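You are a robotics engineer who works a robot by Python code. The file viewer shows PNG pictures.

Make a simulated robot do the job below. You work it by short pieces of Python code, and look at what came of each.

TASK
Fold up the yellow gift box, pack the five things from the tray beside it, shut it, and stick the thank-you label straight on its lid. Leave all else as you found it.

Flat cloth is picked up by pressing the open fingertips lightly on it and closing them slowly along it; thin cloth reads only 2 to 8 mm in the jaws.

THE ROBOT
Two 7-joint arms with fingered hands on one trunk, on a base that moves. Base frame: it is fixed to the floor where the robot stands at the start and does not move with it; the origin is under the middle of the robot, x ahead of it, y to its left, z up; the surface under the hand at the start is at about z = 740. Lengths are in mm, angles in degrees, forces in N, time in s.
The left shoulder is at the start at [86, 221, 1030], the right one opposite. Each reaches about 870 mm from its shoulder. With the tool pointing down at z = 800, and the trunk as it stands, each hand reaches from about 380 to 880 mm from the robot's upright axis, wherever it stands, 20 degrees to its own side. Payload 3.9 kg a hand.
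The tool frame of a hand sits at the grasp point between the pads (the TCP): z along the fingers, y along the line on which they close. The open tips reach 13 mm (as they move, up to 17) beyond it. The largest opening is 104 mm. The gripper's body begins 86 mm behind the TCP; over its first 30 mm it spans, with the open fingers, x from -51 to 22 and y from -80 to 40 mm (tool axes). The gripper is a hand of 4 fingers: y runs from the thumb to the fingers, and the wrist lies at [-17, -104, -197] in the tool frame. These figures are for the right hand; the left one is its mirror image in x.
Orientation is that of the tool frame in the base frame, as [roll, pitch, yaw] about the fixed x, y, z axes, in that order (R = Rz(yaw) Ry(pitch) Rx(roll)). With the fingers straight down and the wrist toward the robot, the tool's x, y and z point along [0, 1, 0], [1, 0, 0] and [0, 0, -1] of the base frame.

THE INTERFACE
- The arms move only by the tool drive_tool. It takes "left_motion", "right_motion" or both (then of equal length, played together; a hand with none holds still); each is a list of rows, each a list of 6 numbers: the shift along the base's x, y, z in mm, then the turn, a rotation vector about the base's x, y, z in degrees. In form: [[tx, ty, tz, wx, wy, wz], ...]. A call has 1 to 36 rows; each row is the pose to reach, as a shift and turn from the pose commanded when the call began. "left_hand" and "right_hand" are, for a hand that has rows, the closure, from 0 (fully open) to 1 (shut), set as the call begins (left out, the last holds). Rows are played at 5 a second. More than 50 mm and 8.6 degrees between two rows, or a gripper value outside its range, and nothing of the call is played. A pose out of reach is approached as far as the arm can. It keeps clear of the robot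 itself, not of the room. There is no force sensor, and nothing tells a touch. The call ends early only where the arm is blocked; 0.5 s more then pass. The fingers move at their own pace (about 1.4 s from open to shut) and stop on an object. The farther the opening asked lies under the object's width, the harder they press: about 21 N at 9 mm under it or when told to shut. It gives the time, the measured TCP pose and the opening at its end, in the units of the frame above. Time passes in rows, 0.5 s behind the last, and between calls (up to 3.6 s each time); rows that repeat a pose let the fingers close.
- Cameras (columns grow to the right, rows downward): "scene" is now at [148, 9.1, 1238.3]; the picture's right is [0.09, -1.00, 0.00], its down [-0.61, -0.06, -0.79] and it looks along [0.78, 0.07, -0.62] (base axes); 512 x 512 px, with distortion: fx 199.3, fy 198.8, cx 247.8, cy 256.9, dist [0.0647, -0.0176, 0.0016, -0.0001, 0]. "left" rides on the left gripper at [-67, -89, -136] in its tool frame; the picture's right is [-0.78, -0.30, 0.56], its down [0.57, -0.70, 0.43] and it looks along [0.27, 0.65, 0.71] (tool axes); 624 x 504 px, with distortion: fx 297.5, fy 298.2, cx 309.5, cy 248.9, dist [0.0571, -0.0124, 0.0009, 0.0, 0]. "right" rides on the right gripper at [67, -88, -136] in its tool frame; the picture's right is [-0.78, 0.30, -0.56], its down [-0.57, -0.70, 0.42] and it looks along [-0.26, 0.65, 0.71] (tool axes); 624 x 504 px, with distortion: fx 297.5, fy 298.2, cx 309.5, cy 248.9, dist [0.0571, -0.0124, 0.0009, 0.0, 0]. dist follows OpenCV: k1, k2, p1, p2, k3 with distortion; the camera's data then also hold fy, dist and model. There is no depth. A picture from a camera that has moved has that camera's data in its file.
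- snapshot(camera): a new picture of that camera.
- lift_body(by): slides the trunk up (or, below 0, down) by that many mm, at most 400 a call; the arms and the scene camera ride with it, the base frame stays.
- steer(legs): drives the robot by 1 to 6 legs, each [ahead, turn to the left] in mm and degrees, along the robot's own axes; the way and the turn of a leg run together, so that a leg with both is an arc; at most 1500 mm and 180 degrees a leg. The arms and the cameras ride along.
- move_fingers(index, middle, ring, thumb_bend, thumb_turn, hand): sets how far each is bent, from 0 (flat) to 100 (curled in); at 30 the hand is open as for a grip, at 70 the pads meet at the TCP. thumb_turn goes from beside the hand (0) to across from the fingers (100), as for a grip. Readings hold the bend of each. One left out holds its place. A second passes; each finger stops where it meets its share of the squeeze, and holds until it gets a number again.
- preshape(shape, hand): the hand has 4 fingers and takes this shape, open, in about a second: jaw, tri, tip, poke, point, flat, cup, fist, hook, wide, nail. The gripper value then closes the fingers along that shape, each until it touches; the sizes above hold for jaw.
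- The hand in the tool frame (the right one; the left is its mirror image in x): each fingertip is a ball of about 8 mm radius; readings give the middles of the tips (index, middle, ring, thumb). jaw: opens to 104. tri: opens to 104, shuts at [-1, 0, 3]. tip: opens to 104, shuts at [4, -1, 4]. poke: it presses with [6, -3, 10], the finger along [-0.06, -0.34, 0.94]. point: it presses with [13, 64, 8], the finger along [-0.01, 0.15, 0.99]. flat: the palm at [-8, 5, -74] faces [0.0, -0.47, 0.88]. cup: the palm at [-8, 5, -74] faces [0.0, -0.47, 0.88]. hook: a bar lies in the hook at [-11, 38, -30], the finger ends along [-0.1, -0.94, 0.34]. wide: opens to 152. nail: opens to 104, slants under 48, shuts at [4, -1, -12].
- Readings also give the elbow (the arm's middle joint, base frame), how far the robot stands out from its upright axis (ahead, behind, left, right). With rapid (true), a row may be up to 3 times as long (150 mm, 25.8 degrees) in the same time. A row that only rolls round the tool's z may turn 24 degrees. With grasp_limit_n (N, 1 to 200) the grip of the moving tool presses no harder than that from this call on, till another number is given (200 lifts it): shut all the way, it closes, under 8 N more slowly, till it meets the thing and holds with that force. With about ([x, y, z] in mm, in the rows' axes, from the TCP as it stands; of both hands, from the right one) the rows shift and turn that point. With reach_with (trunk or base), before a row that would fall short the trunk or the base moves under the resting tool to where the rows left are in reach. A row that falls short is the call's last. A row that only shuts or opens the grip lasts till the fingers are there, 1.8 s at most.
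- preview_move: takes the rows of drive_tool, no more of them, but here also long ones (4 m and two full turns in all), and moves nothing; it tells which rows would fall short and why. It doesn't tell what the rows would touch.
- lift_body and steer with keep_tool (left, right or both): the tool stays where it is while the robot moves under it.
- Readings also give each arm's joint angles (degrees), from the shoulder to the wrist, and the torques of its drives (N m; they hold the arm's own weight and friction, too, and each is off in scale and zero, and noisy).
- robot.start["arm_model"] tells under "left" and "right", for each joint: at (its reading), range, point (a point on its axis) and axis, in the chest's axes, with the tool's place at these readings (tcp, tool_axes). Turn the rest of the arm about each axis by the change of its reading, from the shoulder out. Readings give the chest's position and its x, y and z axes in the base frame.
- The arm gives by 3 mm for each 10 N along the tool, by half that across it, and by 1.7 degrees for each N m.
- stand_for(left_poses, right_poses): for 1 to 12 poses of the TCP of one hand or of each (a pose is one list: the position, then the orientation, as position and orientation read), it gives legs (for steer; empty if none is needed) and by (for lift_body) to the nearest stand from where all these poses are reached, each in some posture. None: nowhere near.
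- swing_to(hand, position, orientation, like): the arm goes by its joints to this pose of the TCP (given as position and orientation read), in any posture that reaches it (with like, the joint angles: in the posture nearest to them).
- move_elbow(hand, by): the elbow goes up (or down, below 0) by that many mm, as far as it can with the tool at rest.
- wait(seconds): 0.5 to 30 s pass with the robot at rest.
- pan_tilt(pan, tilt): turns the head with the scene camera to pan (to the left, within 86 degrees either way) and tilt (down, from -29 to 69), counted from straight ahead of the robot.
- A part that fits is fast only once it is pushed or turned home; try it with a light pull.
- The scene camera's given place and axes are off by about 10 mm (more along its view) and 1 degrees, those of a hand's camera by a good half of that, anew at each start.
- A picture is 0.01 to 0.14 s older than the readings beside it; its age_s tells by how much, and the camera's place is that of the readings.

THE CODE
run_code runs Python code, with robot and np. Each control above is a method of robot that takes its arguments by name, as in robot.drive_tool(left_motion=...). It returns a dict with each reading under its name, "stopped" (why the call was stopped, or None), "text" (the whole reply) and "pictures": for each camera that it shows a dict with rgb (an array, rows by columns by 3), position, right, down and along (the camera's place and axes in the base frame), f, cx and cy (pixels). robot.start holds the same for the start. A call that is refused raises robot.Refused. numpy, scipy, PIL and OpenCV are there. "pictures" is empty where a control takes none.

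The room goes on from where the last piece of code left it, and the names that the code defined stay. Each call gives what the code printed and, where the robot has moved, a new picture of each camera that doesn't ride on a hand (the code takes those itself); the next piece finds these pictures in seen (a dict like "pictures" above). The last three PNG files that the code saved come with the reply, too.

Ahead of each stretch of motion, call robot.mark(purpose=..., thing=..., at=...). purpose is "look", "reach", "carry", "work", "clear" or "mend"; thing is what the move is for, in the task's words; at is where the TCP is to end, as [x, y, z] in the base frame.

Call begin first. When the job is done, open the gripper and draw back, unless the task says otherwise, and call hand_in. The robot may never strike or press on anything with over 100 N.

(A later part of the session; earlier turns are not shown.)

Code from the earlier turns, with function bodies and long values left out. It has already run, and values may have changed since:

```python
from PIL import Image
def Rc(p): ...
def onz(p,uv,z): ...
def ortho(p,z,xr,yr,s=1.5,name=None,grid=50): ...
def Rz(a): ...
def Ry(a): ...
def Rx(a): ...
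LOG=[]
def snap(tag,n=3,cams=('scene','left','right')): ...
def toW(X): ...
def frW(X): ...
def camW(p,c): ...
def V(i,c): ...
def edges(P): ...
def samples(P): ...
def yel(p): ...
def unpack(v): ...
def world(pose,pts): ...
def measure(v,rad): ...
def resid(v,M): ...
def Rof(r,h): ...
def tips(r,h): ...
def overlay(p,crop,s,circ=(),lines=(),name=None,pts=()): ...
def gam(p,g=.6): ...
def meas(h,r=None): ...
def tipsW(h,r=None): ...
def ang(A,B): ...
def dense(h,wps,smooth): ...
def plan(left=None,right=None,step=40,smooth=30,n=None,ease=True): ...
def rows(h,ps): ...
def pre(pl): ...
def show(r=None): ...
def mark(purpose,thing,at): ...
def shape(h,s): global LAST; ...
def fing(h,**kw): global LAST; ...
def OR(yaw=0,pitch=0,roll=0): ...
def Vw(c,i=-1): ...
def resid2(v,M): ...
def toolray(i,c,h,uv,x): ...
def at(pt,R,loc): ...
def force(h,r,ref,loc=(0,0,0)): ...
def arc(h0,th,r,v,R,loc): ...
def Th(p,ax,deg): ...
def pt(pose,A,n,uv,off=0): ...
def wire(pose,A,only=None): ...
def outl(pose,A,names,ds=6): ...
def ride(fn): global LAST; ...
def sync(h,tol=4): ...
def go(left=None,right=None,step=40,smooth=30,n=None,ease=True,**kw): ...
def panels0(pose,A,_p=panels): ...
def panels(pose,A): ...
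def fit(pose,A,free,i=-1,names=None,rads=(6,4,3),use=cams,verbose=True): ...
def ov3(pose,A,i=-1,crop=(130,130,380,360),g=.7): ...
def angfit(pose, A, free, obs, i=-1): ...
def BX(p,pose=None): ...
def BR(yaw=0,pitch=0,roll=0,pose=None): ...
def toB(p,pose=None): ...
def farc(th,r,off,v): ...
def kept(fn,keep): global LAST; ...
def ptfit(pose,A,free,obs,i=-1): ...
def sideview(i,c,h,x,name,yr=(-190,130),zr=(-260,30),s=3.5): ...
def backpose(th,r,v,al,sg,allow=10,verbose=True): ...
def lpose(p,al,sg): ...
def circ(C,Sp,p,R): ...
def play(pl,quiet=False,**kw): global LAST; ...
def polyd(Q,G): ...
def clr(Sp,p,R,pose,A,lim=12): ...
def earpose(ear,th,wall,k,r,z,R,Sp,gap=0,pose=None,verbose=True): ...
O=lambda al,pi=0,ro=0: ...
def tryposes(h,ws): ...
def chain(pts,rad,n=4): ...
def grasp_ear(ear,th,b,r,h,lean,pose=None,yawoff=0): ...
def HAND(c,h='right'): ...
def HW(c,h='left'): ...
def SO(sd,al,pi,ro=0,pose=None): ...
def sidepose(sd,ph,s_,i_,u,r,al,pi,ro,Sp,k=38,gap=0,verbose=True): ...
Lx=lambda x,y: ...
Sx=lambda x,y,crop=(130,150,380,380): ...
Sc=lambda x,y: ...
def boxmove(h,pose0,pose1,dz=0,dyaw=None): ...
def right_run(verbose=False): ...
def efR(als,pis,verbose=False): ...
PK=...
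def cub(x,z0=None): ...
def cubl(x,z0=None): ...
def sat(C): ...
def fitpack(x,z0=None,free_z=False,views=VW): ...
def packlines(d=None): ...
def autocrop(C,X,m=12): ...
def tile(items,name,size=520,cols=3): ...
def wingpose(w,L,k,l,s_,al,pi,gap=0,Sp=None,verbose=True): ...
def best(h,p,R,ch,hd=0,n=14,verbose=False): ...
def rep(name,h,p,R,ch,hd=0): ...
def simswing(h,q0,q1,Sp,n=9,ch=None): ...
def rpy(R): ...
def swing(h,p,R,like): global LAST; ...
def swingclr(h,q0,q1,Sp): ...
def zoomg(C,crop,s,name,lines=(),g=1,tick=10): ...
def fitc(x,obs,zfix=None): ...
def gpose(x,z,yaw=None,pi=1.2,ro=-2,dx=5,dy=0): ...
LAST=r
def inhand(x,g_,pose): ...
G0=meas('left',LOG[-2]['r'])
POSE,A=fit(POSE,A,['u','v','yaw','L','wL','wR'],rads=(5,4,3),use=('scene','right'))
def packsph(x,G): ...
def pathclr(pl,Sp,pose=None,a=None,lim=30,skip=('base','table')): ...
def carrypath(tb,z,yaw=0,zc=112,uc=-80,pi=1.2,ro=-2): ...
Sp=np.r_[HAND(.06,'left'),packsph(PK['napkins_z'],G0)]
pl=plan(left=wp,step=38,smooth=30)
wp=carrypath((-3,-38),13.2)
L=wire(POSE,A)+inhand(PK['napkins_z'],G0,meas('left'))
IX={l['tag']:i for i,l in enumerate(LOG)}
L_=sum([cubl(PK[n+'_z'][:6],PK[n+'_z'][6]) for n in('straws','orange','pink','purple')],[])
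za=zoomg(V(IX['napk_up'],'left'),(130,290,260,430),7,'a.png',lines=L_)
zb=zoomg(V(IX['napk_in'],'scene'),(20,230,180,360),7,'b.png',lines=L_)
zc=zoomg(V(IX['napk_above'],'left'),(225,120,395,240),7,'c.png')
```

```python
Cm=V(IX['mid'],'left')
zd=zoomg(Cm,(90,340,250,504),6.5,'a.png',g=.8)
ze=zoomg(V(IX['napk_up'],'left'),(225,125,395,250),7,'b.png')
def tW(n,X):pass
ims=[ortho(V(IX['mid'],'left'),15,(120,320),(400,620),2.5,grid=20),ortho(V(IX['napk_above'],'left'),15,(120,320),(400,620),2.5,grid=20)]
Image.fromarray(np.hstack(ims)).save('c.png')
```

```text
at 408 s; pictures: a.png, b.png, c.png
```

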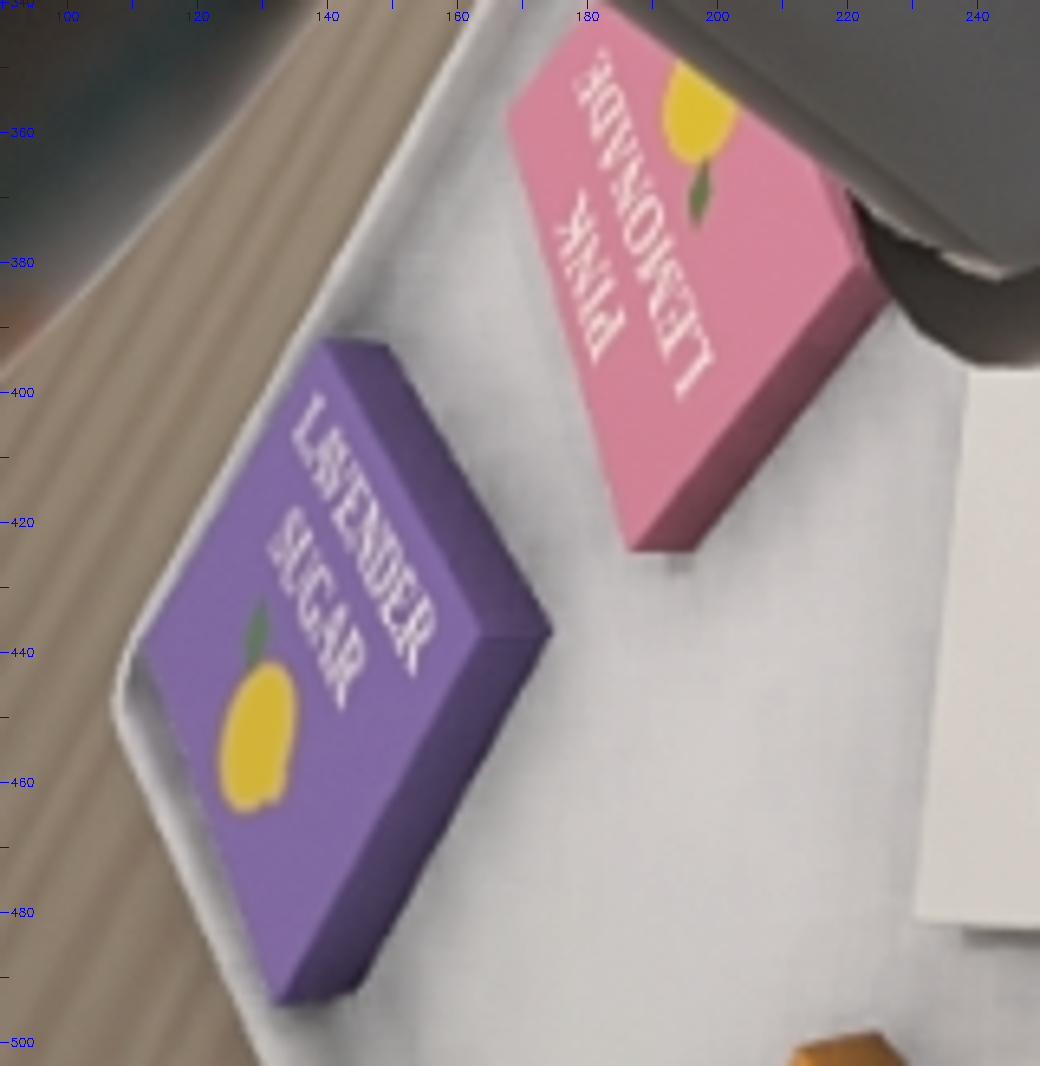

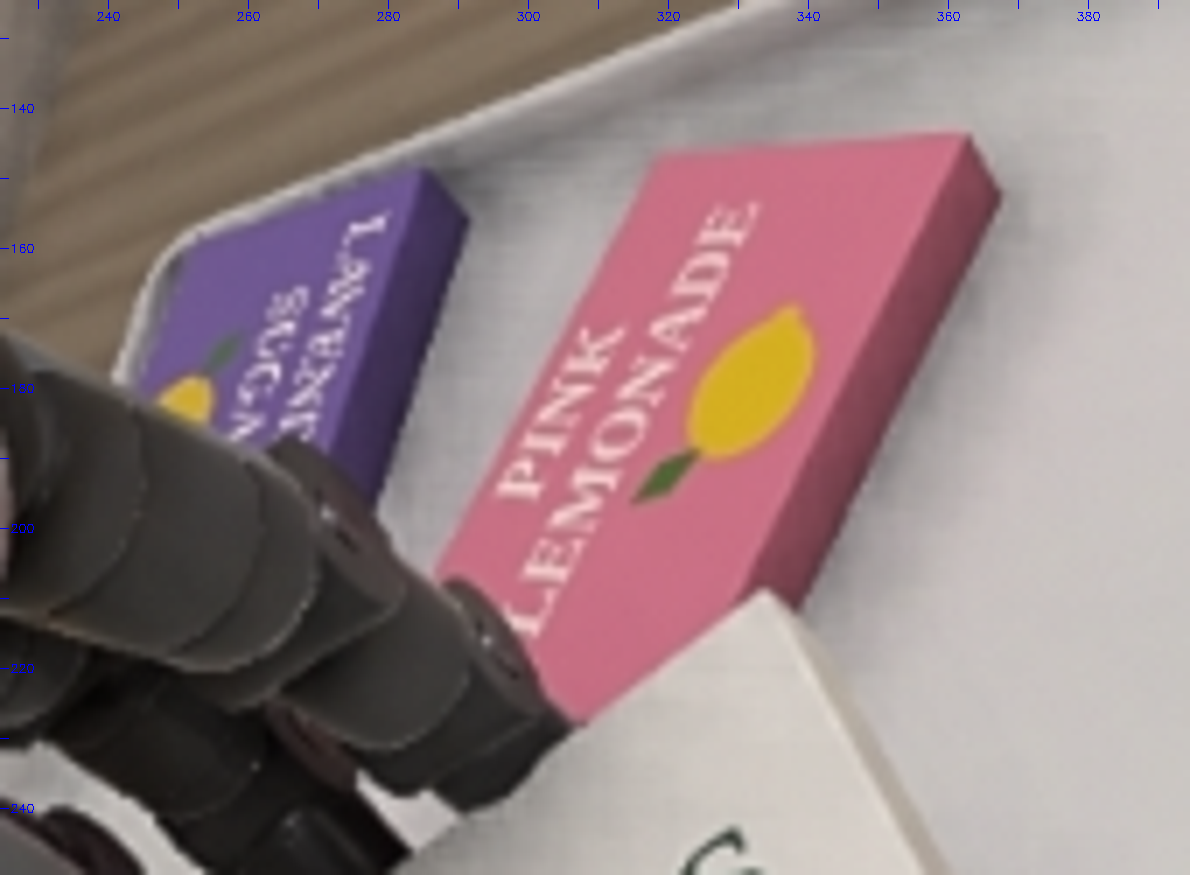

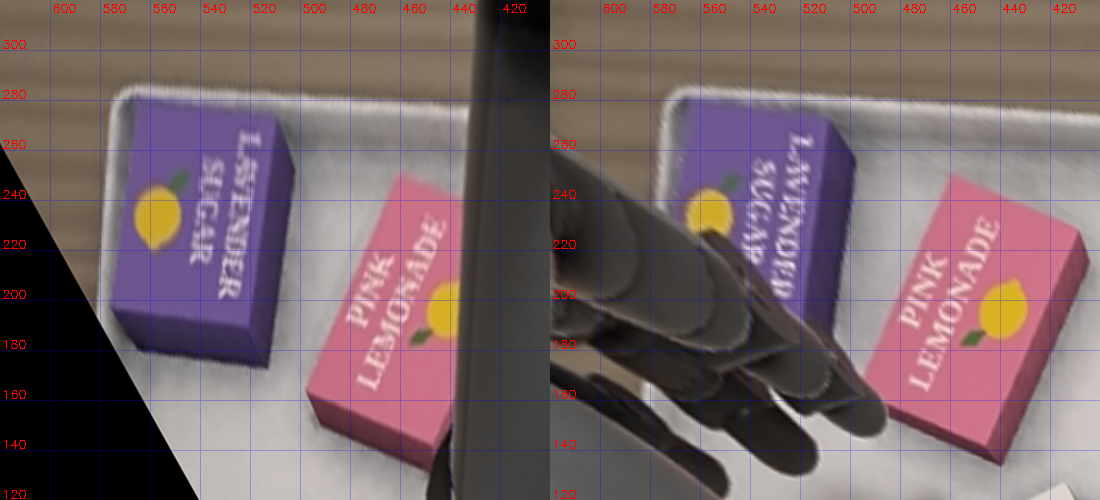

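```python
Ca=V(IX['napk_above'],'left');Cu=V(IX['napk_up'],'left');Cs=V(IX['napk_in'],'scene')
obs=[(Cm,5,zd(322,338)),(Cm,1,zd(388,345)),(Cm,4,zd(482,637)),(Cm,0,zd(553,631)),(Cm,7,zd(274,1005)),(Cm,3,zd(358,990)),(Cm,6,zd(137,647)),
     (Ca,5,zc(510,145)),(Ca,1,zc(555,196)),(Ca,6,zc(272,226)),(Cu,5,ze(424,166)),(Cu,1,ze(470,218)),(Cs,0,zb(624,202)),(Cs,4,zb(610,183))]
xp=fitc(PK['purple_z'],obs);xp=fitc(PK['purple_z'],obs,3.5)
obs=[(Cm,6,zd(506,118)),(Cm,7,zd(629,550)),(Cm,3,zd(693,551)),(Cm,4,zd(862,258)),(Ca,6,zc(752,133)),(Ca,5,zc(1066,112)),(Ca,1,zc(1100,172)),(Ca,4,zc(797,712)),(Ca,0,zc(837,760)),(Cu,6,ze(655,155)),(Cu,5,ze(968,133)),(Cu,1,ze(1002,197))]
xk=fitc(PK['pink_z'],obs);xk=fitc(PK['pink_z'],obs,3.5)
obs=[(Cu,7,za(290,780)),(Cu,4,za(622,805)),(Cu,0,za(705,818)),(Cm,5,zd(797,1047)),(Cm,1,zd(875,1032)),(Cs,5,zb(517,341)),(Cs,1,zb(530,353)),(Cs,0,zb(430,531))]
xo=fitc(PK['orange_z'],obs,3.5)
# rim: outer silhouette lines in several views
ims=[]
for z in (10,14,18):
    ims.append(np.hstack([ortho(C_,z,(150,310),(470,620),2.2,grid=20) for C_ in (Cm,Ca,Cs)]))
Image.fromarray(np.vstack(ims)).save('c.png')
```

```text
[237.6 544.1  -7.9  84.8  56.1  13.5  -0.1] [-0.1  0.3  0.2  0.  -0.3 -0.8  0.3 -0.1 -0.2  0.5 -0.1  0.7  0.9 -0.6 -0.1 -0.3 -0.2 -0.2  0.6 -0.4 -0.7  0.1 -0.6  0.4  0.7 -0.2  0.6  0.1]
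[233.3 541.6  -8.   84.6  55.7  12.9   3.4] [-0.  -0.4 -0.1 -0.7 -0.1 -1.   0.2 -0.4 -0.2  0.5 -0.4  0.7  0.8 -1.2 -0.4  0.1 -0.6 -0.   0.2 -0.1 -1.2  0.3 -1.3  0.4  0.3  0.1  0.3  0.5]
[198.3 454.  -23.6  94.7  56.7  12.1   0.9] [ 0.2 -0.4 -0.   0.1  0.2  0.1 -0.4  0.2 -0.2  0.1  0.4 -0.1  0.3 -0.3 -0.1  0.3  0.4 -0.4 -0.2  0.3 -0.4  0.2 -0.1  0. ]
[196.  453.  -23.6  94.2  56.6  11.6   3.4] [ 0.1 -0.8 -0.1 -0.2 -0.3 -0.3 -0.4 -0.4 -0.4  0.2  0.5  0.   0.2 -0.4 -0.2  0.9  0.1 -0.  -0.5  0.3 -0.5  0.3 -0.4 -0.3]
[ 47.  550.    1.8  88.5  57.6  12.1   3.4] [-0.1  0.9 -0.4 -0.3 -0.5 -0.7  0.4 -0.3 -0.2 -0.4 -0.6  0.4 -0.2  0.7  0.2  0. ]
at 408 s; pictures: c.png
```

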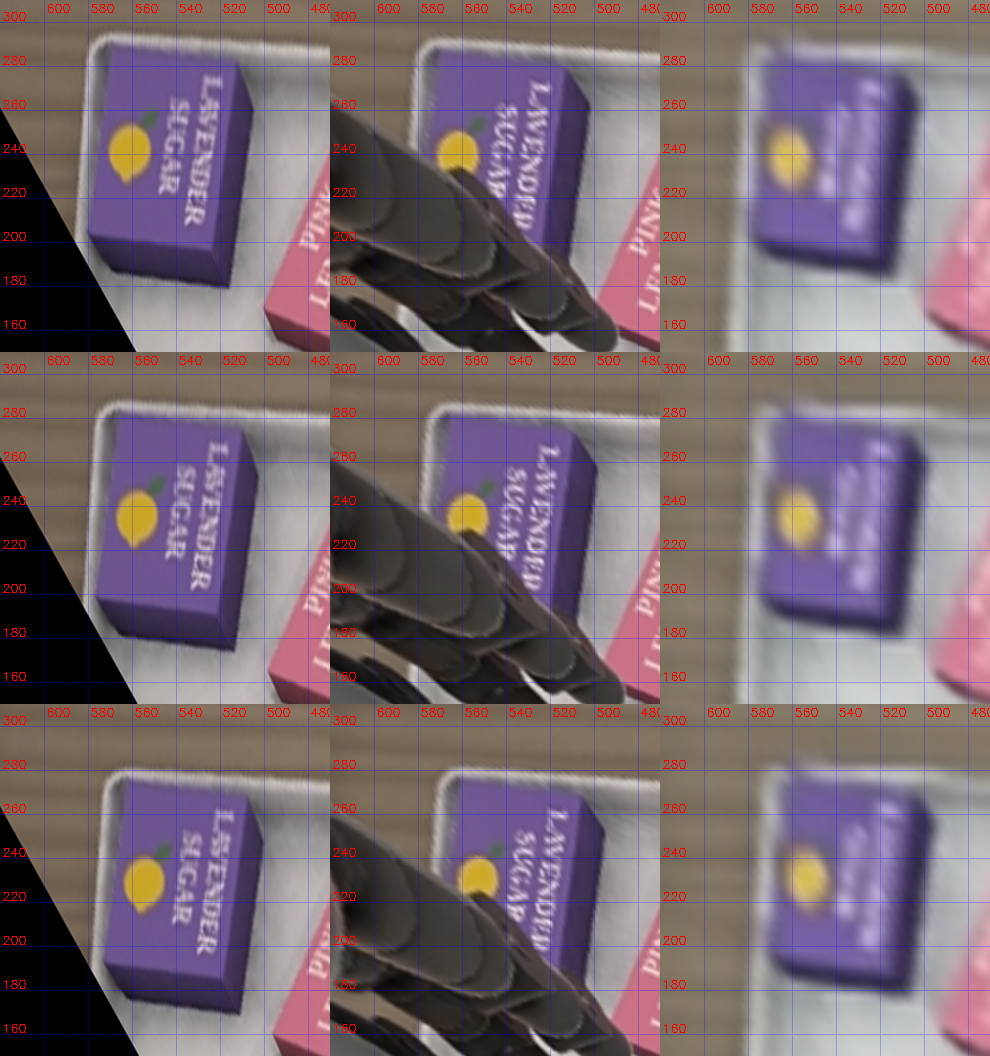

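```python
print(onz(Cu,[za(215,260),za(20,880)],0).round(), onz(Cu,[za(385,345),za(145,975)],10).round(),onz(Cu,[za(330,810),za(258,975)],3).round())
PK['purple_z']=np.array([234.5,542.3,-8,84.7,56,13.2,3]);PK['pink_z']=np.array([196.7,453.3,-23.6,94.4,56.6,11.8,3]);PK['orange_z']=np.array([47.3,550.2,1.8,88.5,57.6,12.1,3])
def backpath(tb,yaw=0,zc=108,uc=-82):
    R=BR(yaw,1.2,-2)
    return [(BX((tb[0],tb[1],75)),R),(BX((tb[0]-12,tb[1]+6,zc)),R),(BX((uc,max(70,tb[1]+15),zc+2)),R),(BX((uc,185,zc)),R)]
g=gpose(PK['orange_z'],13,dx=10);ab=(g[0]+[-3,-5,42],g[1])
wp=backpath((-3,-38))+[(g[0]+[-15,-50,75],g[1]),ab]
pl=plan(left=wp,step=42,smooth=30);print(len(pl['left']),pathclr(pl['left'],HW(.29,'left')),pre(pl)[:200])
```

```text
[[ 74. 662.   0.]
 [-13. 653.   0.]] [[ 56. 595.  10.]
 [-19. 602.  10.]] [[ -0. 586.   3.]
 [-18. 590.   3.]]
19 {'F': (6.5, 51, 2), 'B': (9.1, 21, 0), 'L': (11.7, 21, 1), 'wL': (27.3, 31, 5), 'oL': (15.2, 25, 7), 'sL': (14.4, 25, 7), 'iL': (16.7, 25, 7), 'eFL': (23.3, 25, 7)} every row is in reach
left fingertips at the last pose, as now bent (base frame): [[521.0, 787.0, 794.0], [518.0, 808.0, 793.0], [513.0, 831.0, 796.0], [409.0, 779.0, 794.0]]
at 408 s; pictures: scene
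```

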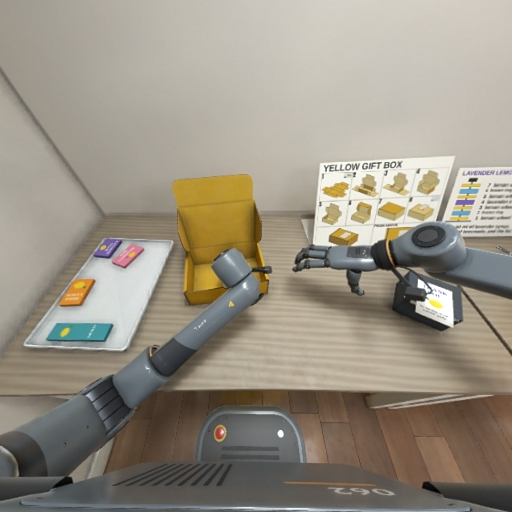

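```python
mark('clear','napkins',wp[1][0])
r=robot.drive_tool(left_motion=[[0,0,0,0,0,0]],left_hand=.29);LAST=r;print(r['left_width'])
mark('reach','orange pack (dried lemon)',g[0])
play(pl)
snap('or_above',2)
L_=sum([cubl(PK[n+'_z'][:6],PK[n+'_z'][6]) for n in('straws','orange','pink','purple')],[])
za=zoomg(V(-1,'left'),(150,100,520,504),2.6,'a.png',lines=L_)
overlay(V(-1,'scene'),(160,160,300,320),6,lines=wire(POSE,A),name='b.png')
```

```text
120.8
t=413.8 stop=None
 left: p=[ 45.9 534.6  54.1] err=[ 1.3 -0.6 -1.2] [-0.2 -0.1 -0.1] w=106.9 bend=[28.0, 29.0, 29.0, 37.0, 98.0] elbow=[-368.  410.  149.]
    tips=[[106.7, 524.7, 53.9], [106.9, 547.5, 51.6], [106.6, 570.8, 55.1], [-15.5, 532.5, 52.2]]
    q=[-5.3, 33.5, 24.9, 106.7, 43.9, -75.2, -9.0] tq=[8.75, 7.88, 4.57, 8.36, -0.51, 0.99, 0.38]
 right: p=[   8.  -186.9  118.4] err=[ 2.2 -0.2 -0.4] [-0.1  0.  -0.1] w=152.0 bend=[14.0, 16.0, 13.0, 0.0, 96.0] elbow=[-304. -491.  416.]
    tips=[[25.5, -108.6, 146.1], [49.5, -117.4, 146.3], [73.4, -129.0, 150.4], [-25.5, -264.8, 117.7]]
    q=[36.5, 96.1, -62.8, 115.3, -40.9, 32.3, 104.8] tq=[9.21, 8.27, 8.73, 0.05, 0.95, -0.11, 0.1]
at 414 s; pictures: scene, a.png, b.png
```

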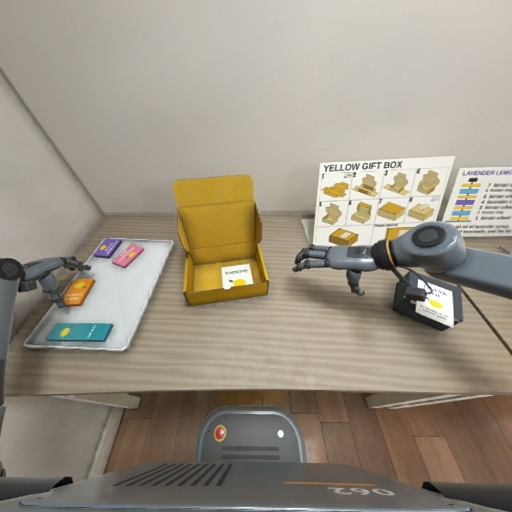

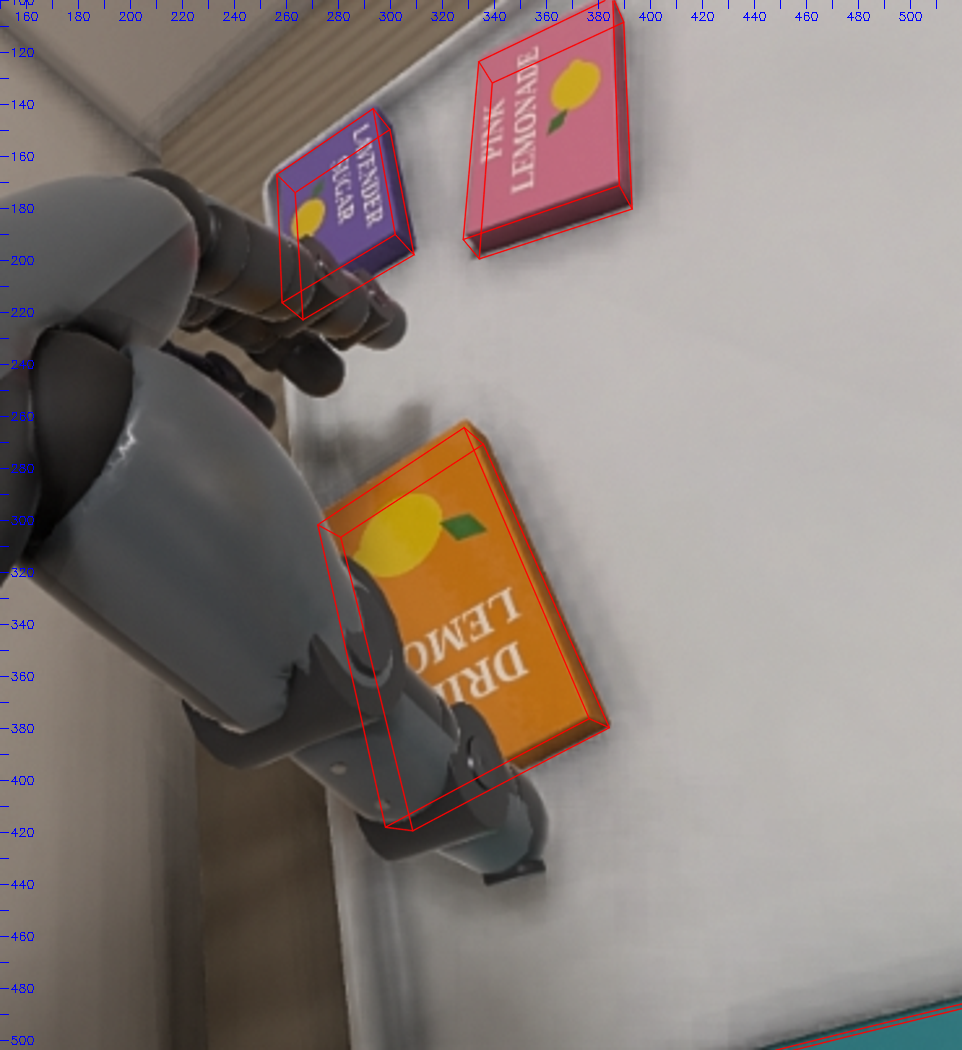

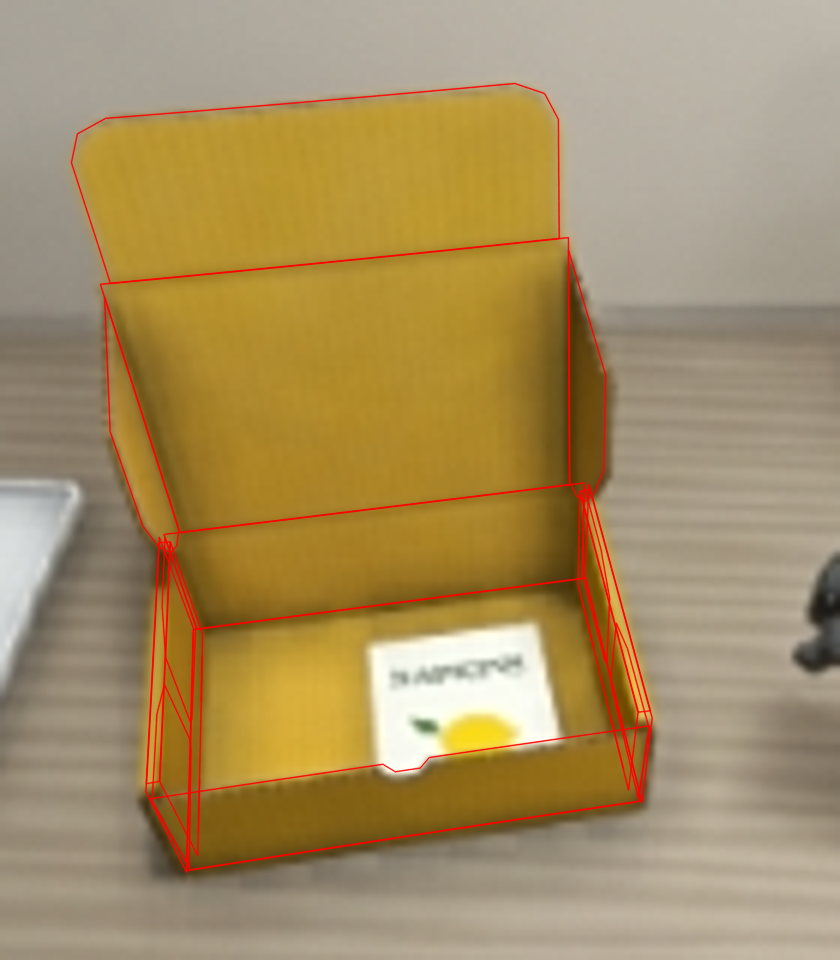

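```python
PK['orange_z']=np.array([48.5,550.2,1.8,91,57.6,12.1,3])
def grab(name,g,c,lim=14,lift=(-3,-8,45)):
    global LAST,G0
    go(left=[(g[0]+[0,0,18],g[1]),g],step=22,smooth=8,quiet=True);print('down',tipsW('left').round(1).tolist(),(meas('left')[0]-g[0]).round(1))
    r=robot.drive_tool(left_motion=[[0,0,0,0,0,0]],left_hand=c,grasp_limit_n=lim);LAST=r;G0=meas('left');T=tipsW('left');print('grip',r['left_width'],T.round(1).tolist(),'gap',((T[:3]-T[3])@G0[1][:,1]-16).round(1))
def lift(name,g,thing,dest,lift=(-3,-8,45)):
    mark('carry',thing,dest)
    go(left=[(g[0]+[0,0,20],g[1]),(g[0]+lift,g[1])],step=18,smooth=8,quiet=True)
    T=tipsW('left');print('up gap',((T[:3]-T[3])@meas('left')[1][:,1]-16).round(1))
    snap(name+'_up',2)
    return zoomg(V(-1,'left'),(150,100,520,504),2.6,'a.png',lines=inhand(PK[name+'_z'],G0,meas('left')))
g=gpose(PK['orange_z'],13.3,pi=1.0,dx=10)
grab('orange',g,.62)
za=lift('orange',g,'orange pack (dried lemon)',BX((-3,43,14)),(-5,-15,45))
POSE,A=fit(POSE,A,['u','v','yaw','L','wL','wR'],rads=(5,4,3),use=('scene','right'))
```

```text
down [[111.7, 529.0, 14.0], [111.9, 551.9, 11.7], [111.3, 575.8, 15.3], [-10.5, 536.9, 12.3]] [ 2.1 -1.2  0.6]
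grip 83.9 [[101.4, 529.1, 11.9], [98.0, 551.6, 12.5], [98.1, 574.1, 14.3], [-6.5, 536.9, 11.2]] gap [91.6 88.9 89.7]
up gap [85.  84.5 84.8]
{'u': 94.9, 'v': 86.7, 'yaw': 8.6, 'L': -2.8, 'wL': 91.5, 'wR': 86.5} {'scene': 375, 'right': 263} med 0.18
at 417 s; pictures: scene, a.png
```

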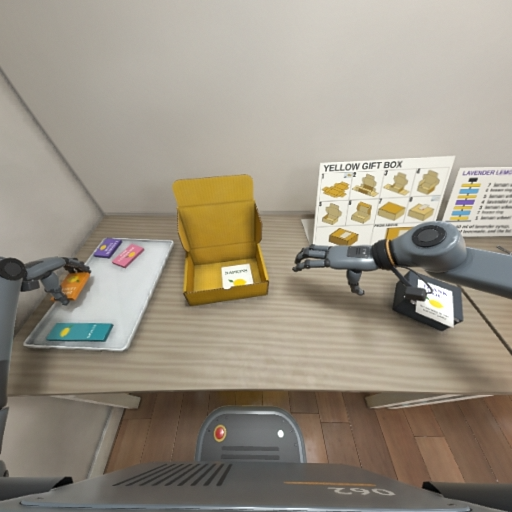

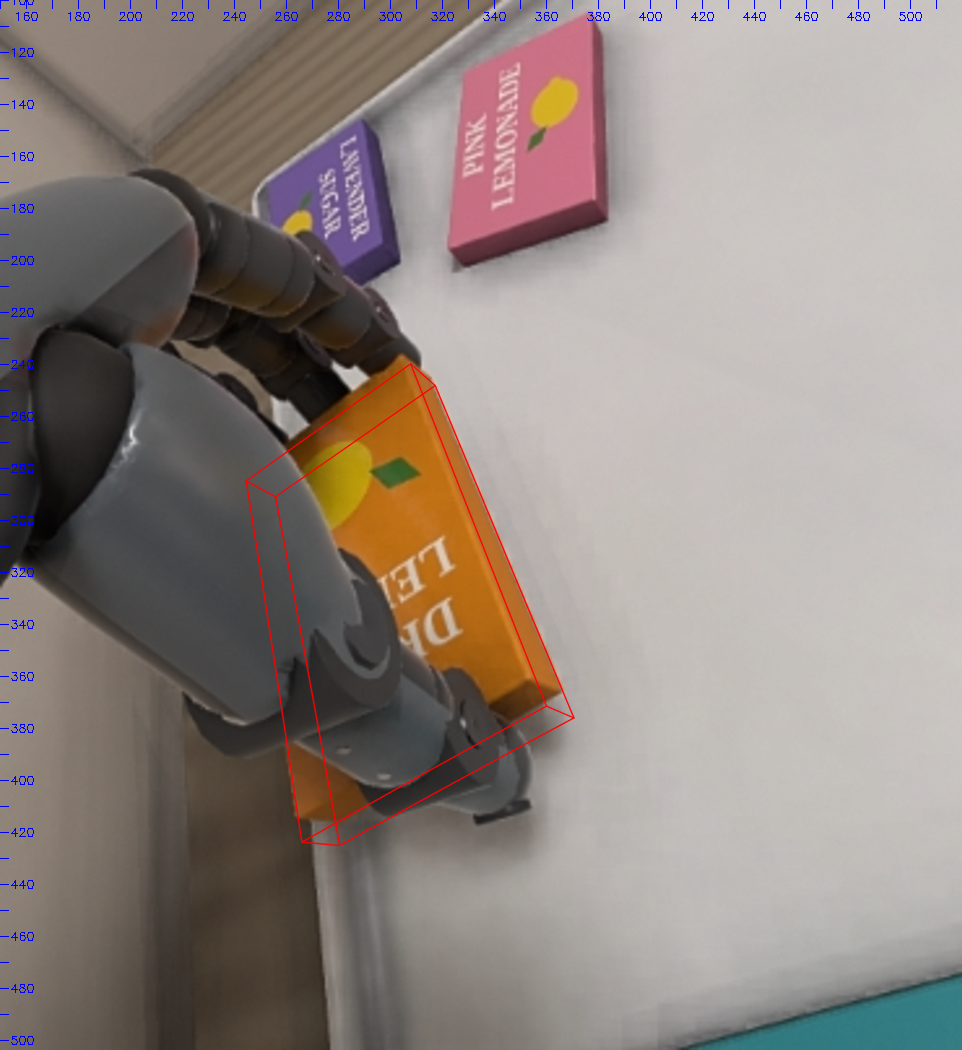

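```python
def carrypath(tb,z,yaw=0,zc=110,uc=-80,pi=1.0,ro=-2):
    R=BR(yaw,pi,ro)
    return [(BX((uc,185,zc)),BR(yaw,pi,ro)),(BX((uc+4,min(70,tb[1]+22),zc+2)),R),(BX((tb[0]-14,tb[1]+2,zc-2)),R),(BX((tb[0],tb[1],72)),R),(BX((tb[0],tb[1],z)),R)]
def backpath(tb,yaw=0,zc=108,uc=-82,pi=1.0):
    return carrypath(tb,0,yaw,zc,uc,pi)[3::-1]
tb=(-3,43)
wp=carrypath(tb,12.8)
Sp=np.r_[HAND(.17,'left'),packsph(PK['orange_z'],G0)]
pl=plan(left=wp,step=38,smooth=30);c=pathclr(pl['left'],Sp);t=pre(pl);print(len(pl['left']),c,t[:30])
if min(v[0] for v in c.values())>8 and t.startswith('every'):
    play(pl)
    snap('or_in',2)
    overlay(V(-1,'left'),(0,0,624,504),1.8,lines=wire(POSE,A),name='a.png')
```

```text
18 {'F': (13.9, 51, 13), 'oL': (14.0, 25, 10), 'sL': (13.4, 25, 10), 'iL': (15.3, 72, 10), 'eFL': (19.2, 73, 10), 'wL': (13.3, 29, 13), 'B': (16.2, 21, 17), 'L': (19.7, 19, 15), 'eBL': (28.6, 28, 17)} every row is in reach
left fin
t=421.2 stop=None
 left: p=[ 85.6 127.5  14.5] err=[-0.  -1.3  1.7] [ 0.1 -0.2  0.1] w=82.9 bend=[39.0, 39.0, 39.0, 37.0, 98.0] elbow=[-316.  295.  104.]
    tips=[[135.1, 123.8, 11.9], [131.4, 145.4, 11.1], [128.1, 168.5, 14.1], [33.6, 119.6, 10.4]]
    q=[5.3, 14.3, -32.7, 112.3, -11.1, -80.4, 46.8] tq=[10.11, 0.83, 1.28, 8.33, -0.76, 0.37, 0.35]
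 right: p=[   7.6 -187.1  118.6] err=[ 1.8 -0.3 -0.2] [-0.1  0.  -0.1] w=152.0 bend=[14.0, 16.0, 13.0, 0.0, 96.0] elbow=[-304. -491.  416.]
    tips=[[25.1, -108.8, 146.3], [49.1, -117.6, 146.5], [73.0, -129.1, 150.6], [-26.0, -264.9, 117.9]]
    q=[36.5, 96.1, -62.8, 115.4, -40.9, 32.3, 104.9] tq=[8.96, 8.26, 8.45, 0.43, 0.99, -0.19, 0.03]
at 421 s; pictures: scene, a.png
```

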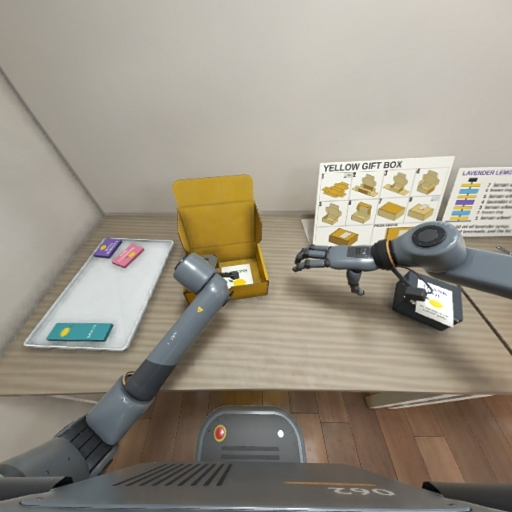

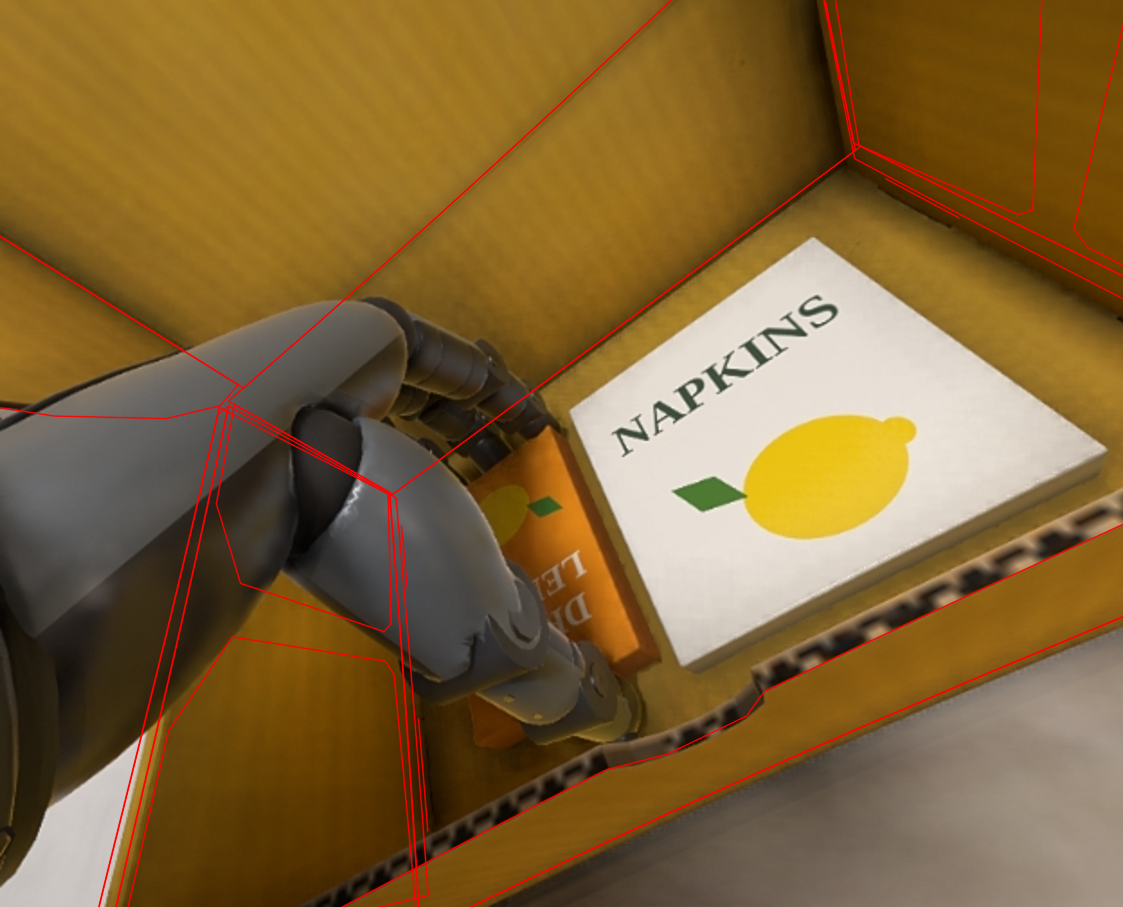

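```python
g=gpose(PK['pink_z'],13.3,pi=1.0,dx=9);ab=(g[0]+[-6,-3,40],g[1])
wp=backpath(tb)+[(np.array([120,400,85.]),OR(-15,1,-2)),ab]
pl=plan(left=wp,step=42,smooth=30);c=pathclr(pl['left'],HW(.28,'left'));t=pre(pl);print(len(pl['left']),c,t[:200])
if min(v[0] for v in c.values())>4 and t.startswith('every'):
    mark('clear','orange pack (dried lemon)',wp[1][0])
    r=robot.drive_tool(left_motion=[[0,0,0,0,0,0]],left_hand=.29);LAST=r;print(r['left_width'])
    mark('reach','pink pack (pink lemonade)',g[0])
    play(pl)
    snap('pink_above',2)
    L_=sum([cubl(PK[n+'_z'][:6],PK[n+'_z'][6]) for n in('pink','purple')],[])
    za=zoomg(V(-1,'left'),(50,100,520,504),2.4,'a.png',lines=L_)
    overlay(V(-1,'scene'),(160,160,300,320),6,lines=wire(POSE,A),name='b.png')
```

```text
17 {'F': (4.7, 51, 2), 'B': (8.6, 21, 0), 'L': (10.8, 21, 1), 'sL': (16.1, 12, 6), 'iL': (16.9, 25, 5), 'eBL': (28.3, 30, 0), 'wL': (9.6, 30, 3), 'oL': (17.1, 12, 6), 'eFL': (25.3, 12, 6)} every row is in reach
left fingertips at the last pose, as now bent (base frame): [[665.0, 692.0, 792.0], [671.0, 713.0, 791.0], [678.0, 735.0, 794.0], [571.0, 730.0, 791.0]]
108.4
t=426.5 stop=None
 left: p=[185.8 442.1  52.4] err=[-1.3  0.1 -1.2] [-0.3  0.1 -0.2] w=107.7 bend=[29.0, 29.0, 29.0, 39.0, 97.0] elbow=[-236.  418.  190.]
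    tips=[[237.3, 406.3, 51.7], [247.1, 427.0, 50.6], [256.6, 449.0, 52.8], [129.5, 467.0, 51.8]]
    q=[20.9, 39.3, 5.4, 81.6, 55.5, -73.4, -26.0] tq=[17.85, 8.03, 5.41, 8.29, -0.37, 0.85, 0.38]
 right: p=[   7.8 -186.3  118.3] err=[ 2.   0.4 -0.5] [-0.1  0.  -0.1] w=152.0 bend=[14.0, 16.0, 13.0, 0.0, 96.0] elbow=[-304. -491.  416.]
    tips=[[25.3, -108.0, 146.0], [49.3, -116.8, 146.2], [73.2, -128.4, 150.3], [-25.7, -264.1, 117.6]]
    q=[36.5, 96.1, -62.8, 115.4, -40.9, 32.3, 104.8] tq=[9.19, 8.62, 8.68, 0.27, 1.03, -0.11, 0.13]
at 426 s; pictures: scene, a.png, b.png
```

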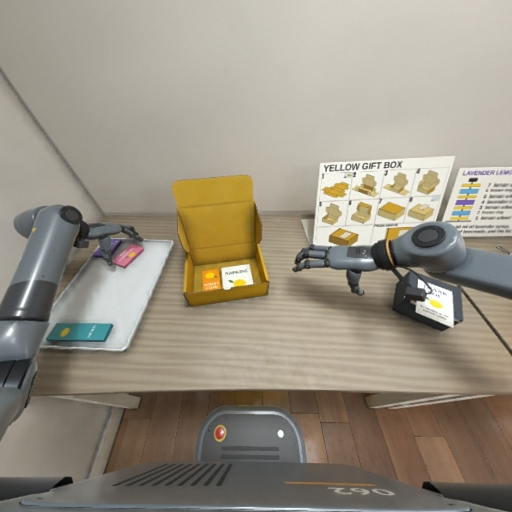

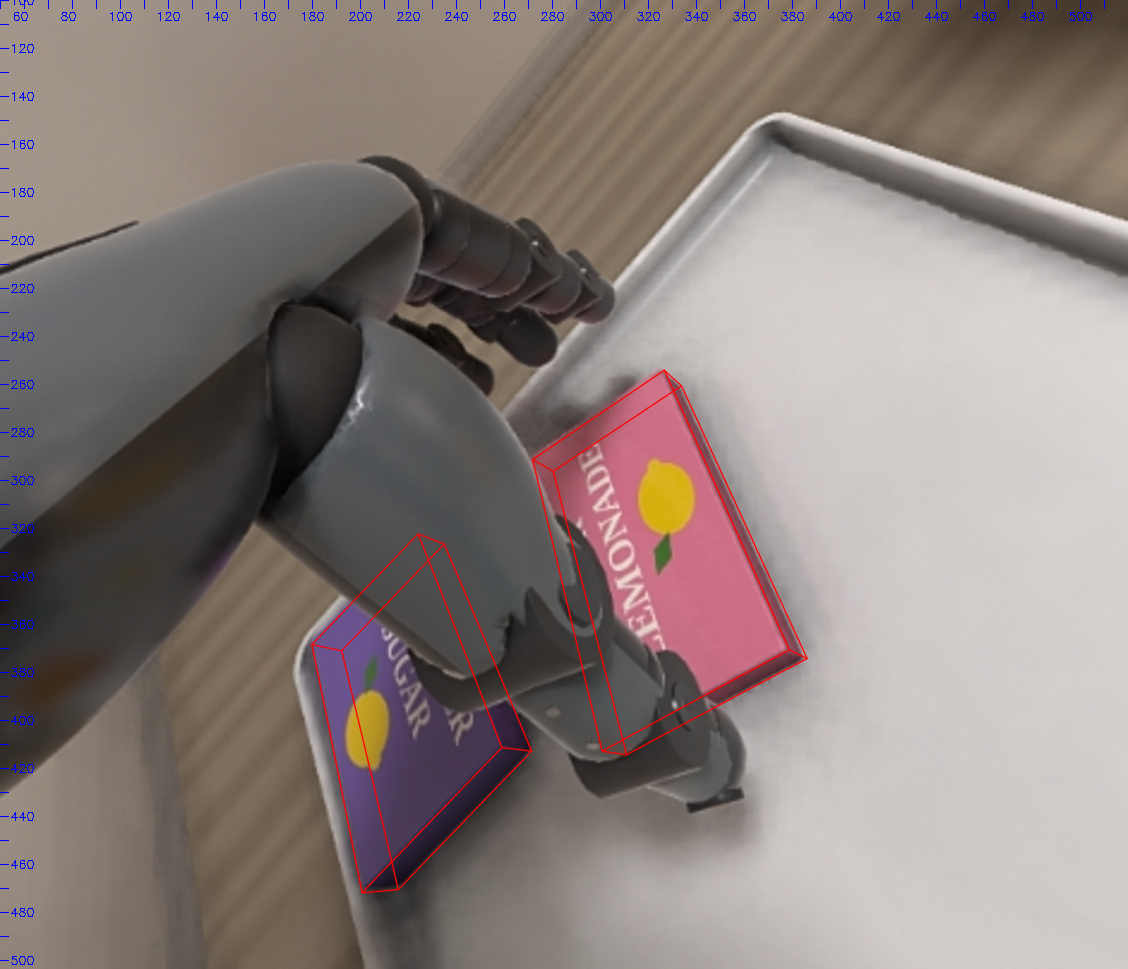

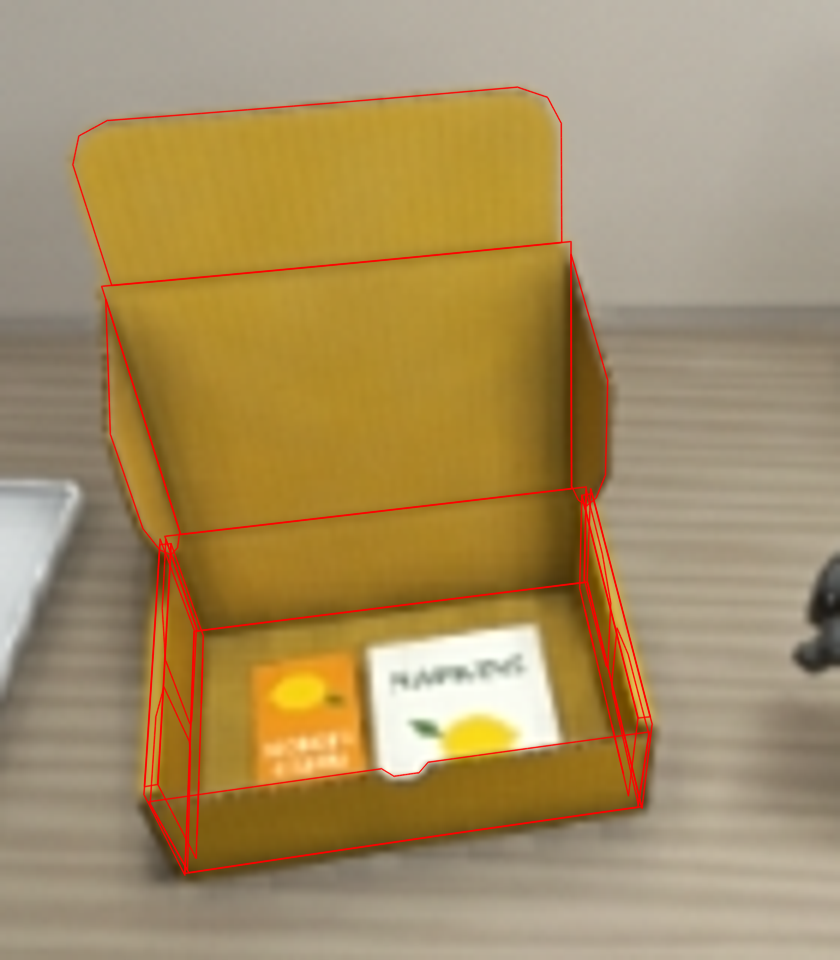

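```python
g=gpose(PK['pink_z'],13.3,pi=1.0,dx=9,dy=-.5)
grab('pink',g,.6)
za=lift('pink',g,'pink pack (pink lemonade)',BX((-2,-56,24)),(-15,-10,45))
POSE,A=fit(POSE,A,['u','v','yaw','L','wL','wR'],rads=(5,4,3),use=('scene','right'))
```

```text
down [[245.4, 408.3, 13.2], [255.2, 429.0, 12.2], [264.7, 451.0, 14.5], [137.5, 468.8, 13.2]] [ 1.3 -1.3  0.3]
grip 95.2 [[238.5, 412.4, 14.4], [241.8, 436.6, 13.0], [255.7, 456.2, 16.8], [136.6, 471.1, 15.1]] gap [100.9  94.1  99. ]
up gap [91.3 91.2 91.1]
{'u': 92.6, 'v': 86.3, 'yaw': 8.9, 'L': -2.9, 'wL': 91.5, 'wR': 86.8} {'scene': 380, 'right': 238} med 0.22
at 430 s; pictures: scene, a.png
```

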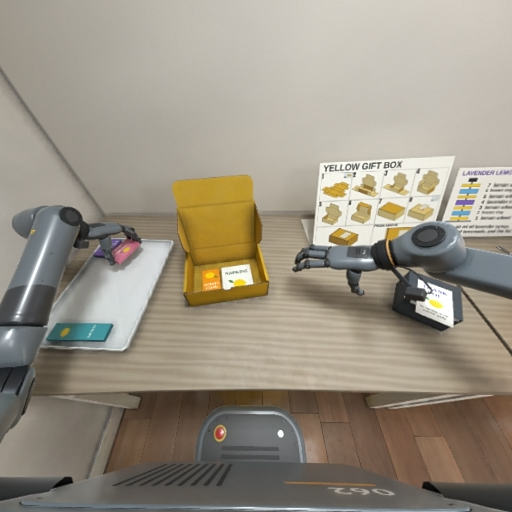

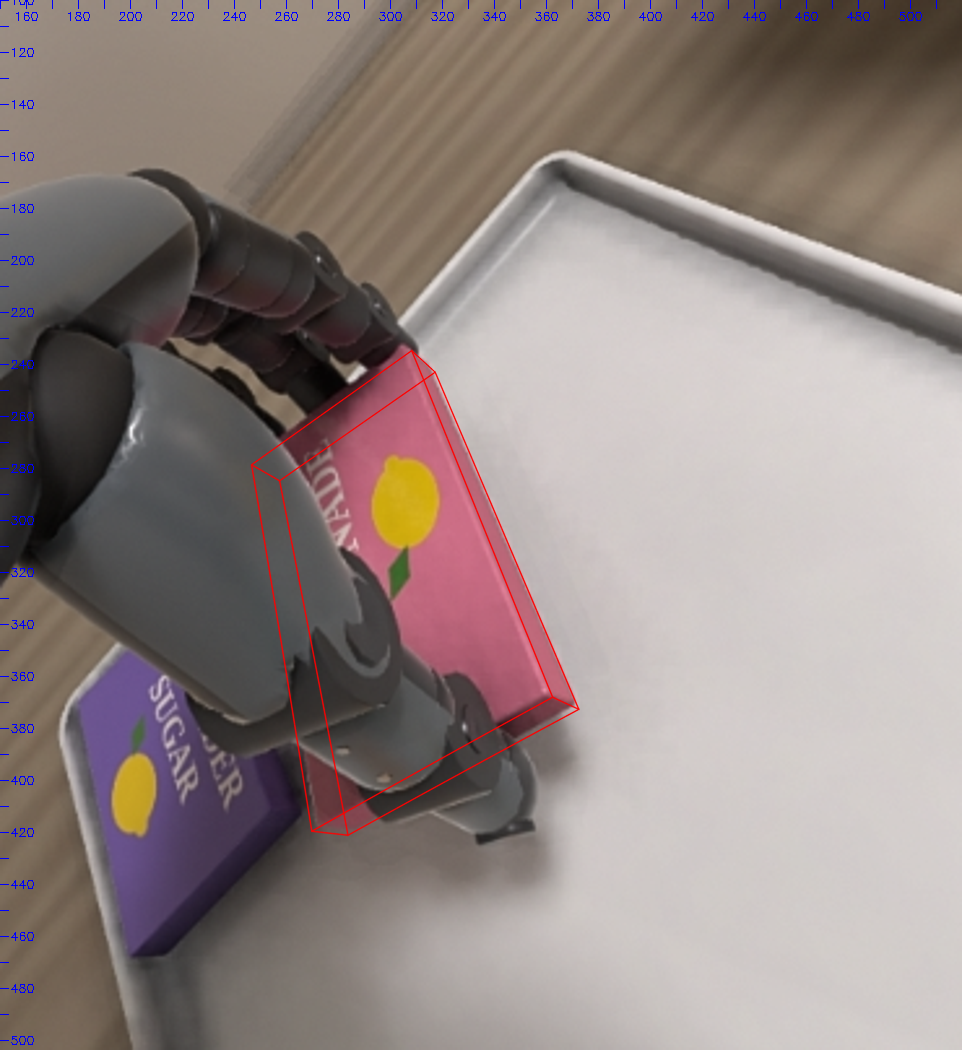

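```python
print(G0[0])
def carrypath(tb,z,yaw=0,zc=112,uc=-80,pi=1.0,ro=-2):
    R=BR(yaw,pi,ro)
    return [(BX((uc,185,zc)),BR(yaw,pi,ro)),(BX((uc+4,min(70,tb[1]+22),zc+2)),R),(BX((tb[0]-8,tb[1]+2,zc)),R),(BX((tb[0],tb[1],80)),R),(BX((tb[0],tb[1],z)),R)]
def backpath(tb,yaw=0,zc=112,uc=-82,pi=1.0):
    return carrypath(tb,0,yaw,zc,uc,pi)[3::-1]
tb=(-1,-56)
wp=[(np.array([100,385,92.]),OR(-10,1,-2))]+carrypath(tb,23.3)
wp[2]=(BX((-76,65,114)),wp[2][1])
Sp=np.r_[HAND(.12,'left'),packsph(PK['pink_z'],G0)]
pl=plan(left=wp,step=40,smooth=30);c=pathclr(pl['left'],Sp);t=pre(pl);print(len(pl['left']),c,t[:30])
if min(v[0] for v in c.values())>8 and t.startswith('every'):
    play(pl)
    snap('pink_in',2)
    overlay(V(-1,'left'),(0,0,624,504),1.8,lines=wire(POSE,A),name='a.png')
```

```text
[194.40451134 445.33133535  16.71924124]
19 {'oL': (14.3, 72, 9), 'sL': (13.5, 72, 9), 'F': (16.7, 65, 13), 'iL': (14.8, 70, 9), 'eFL': (19.0, 72, 9), 'wL': (27.2, 31, 11), 'B': (12.8, 21, 18), 'L': (15.0, 21, 16)} every row is in reach
left fin
t=433.9 stop=None
 left: p=[100.8  30.5  24.8] err=[ 0.5 -0.3  1.5] [ 0.2  0.  -0. ] w=88.0 bend=[37.0, 37.0, 37.0, 36.0, 98.0] elbow=[-240.  279.  122.]
    tips=[[153.4, 27.5, 22.4], [149.8, 50.0, 21.1], [145.4, 71.3, 24.6], [45.6, 22.2, 21.9]]
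    q=[21.0, 13.8, -46.9, 102.9, -8.1, -86.7, 63.4] tq=[12.78, 0.01, 2.93, 8.11, -0.74, -0.04, 0.28]
 right: p=[   8.7 -187.5  118.8] err=[ 2.9 -0.8  0. ] [-0.1  0.  -0.1] w=152.0 bend=[14.0, 16.0, 13.0, 0.0, 96.0] elbow=[-304. -491.  416.]
    tips=[[26.3, -109.2, 146.5], [50.3, -118.0, 146.7], [74.1, -129.6, 150.8], [-24.8, -265.4, 118.1]]
    q=[36.5, 96.1, -62.8, 115.3, -40.9, 32.3, 104.8] tq=[8.71, 8.68, 8.51, 0.5, 0.98, -0.16, 0.08]
at 434 s; pictures: scene, a.png
```

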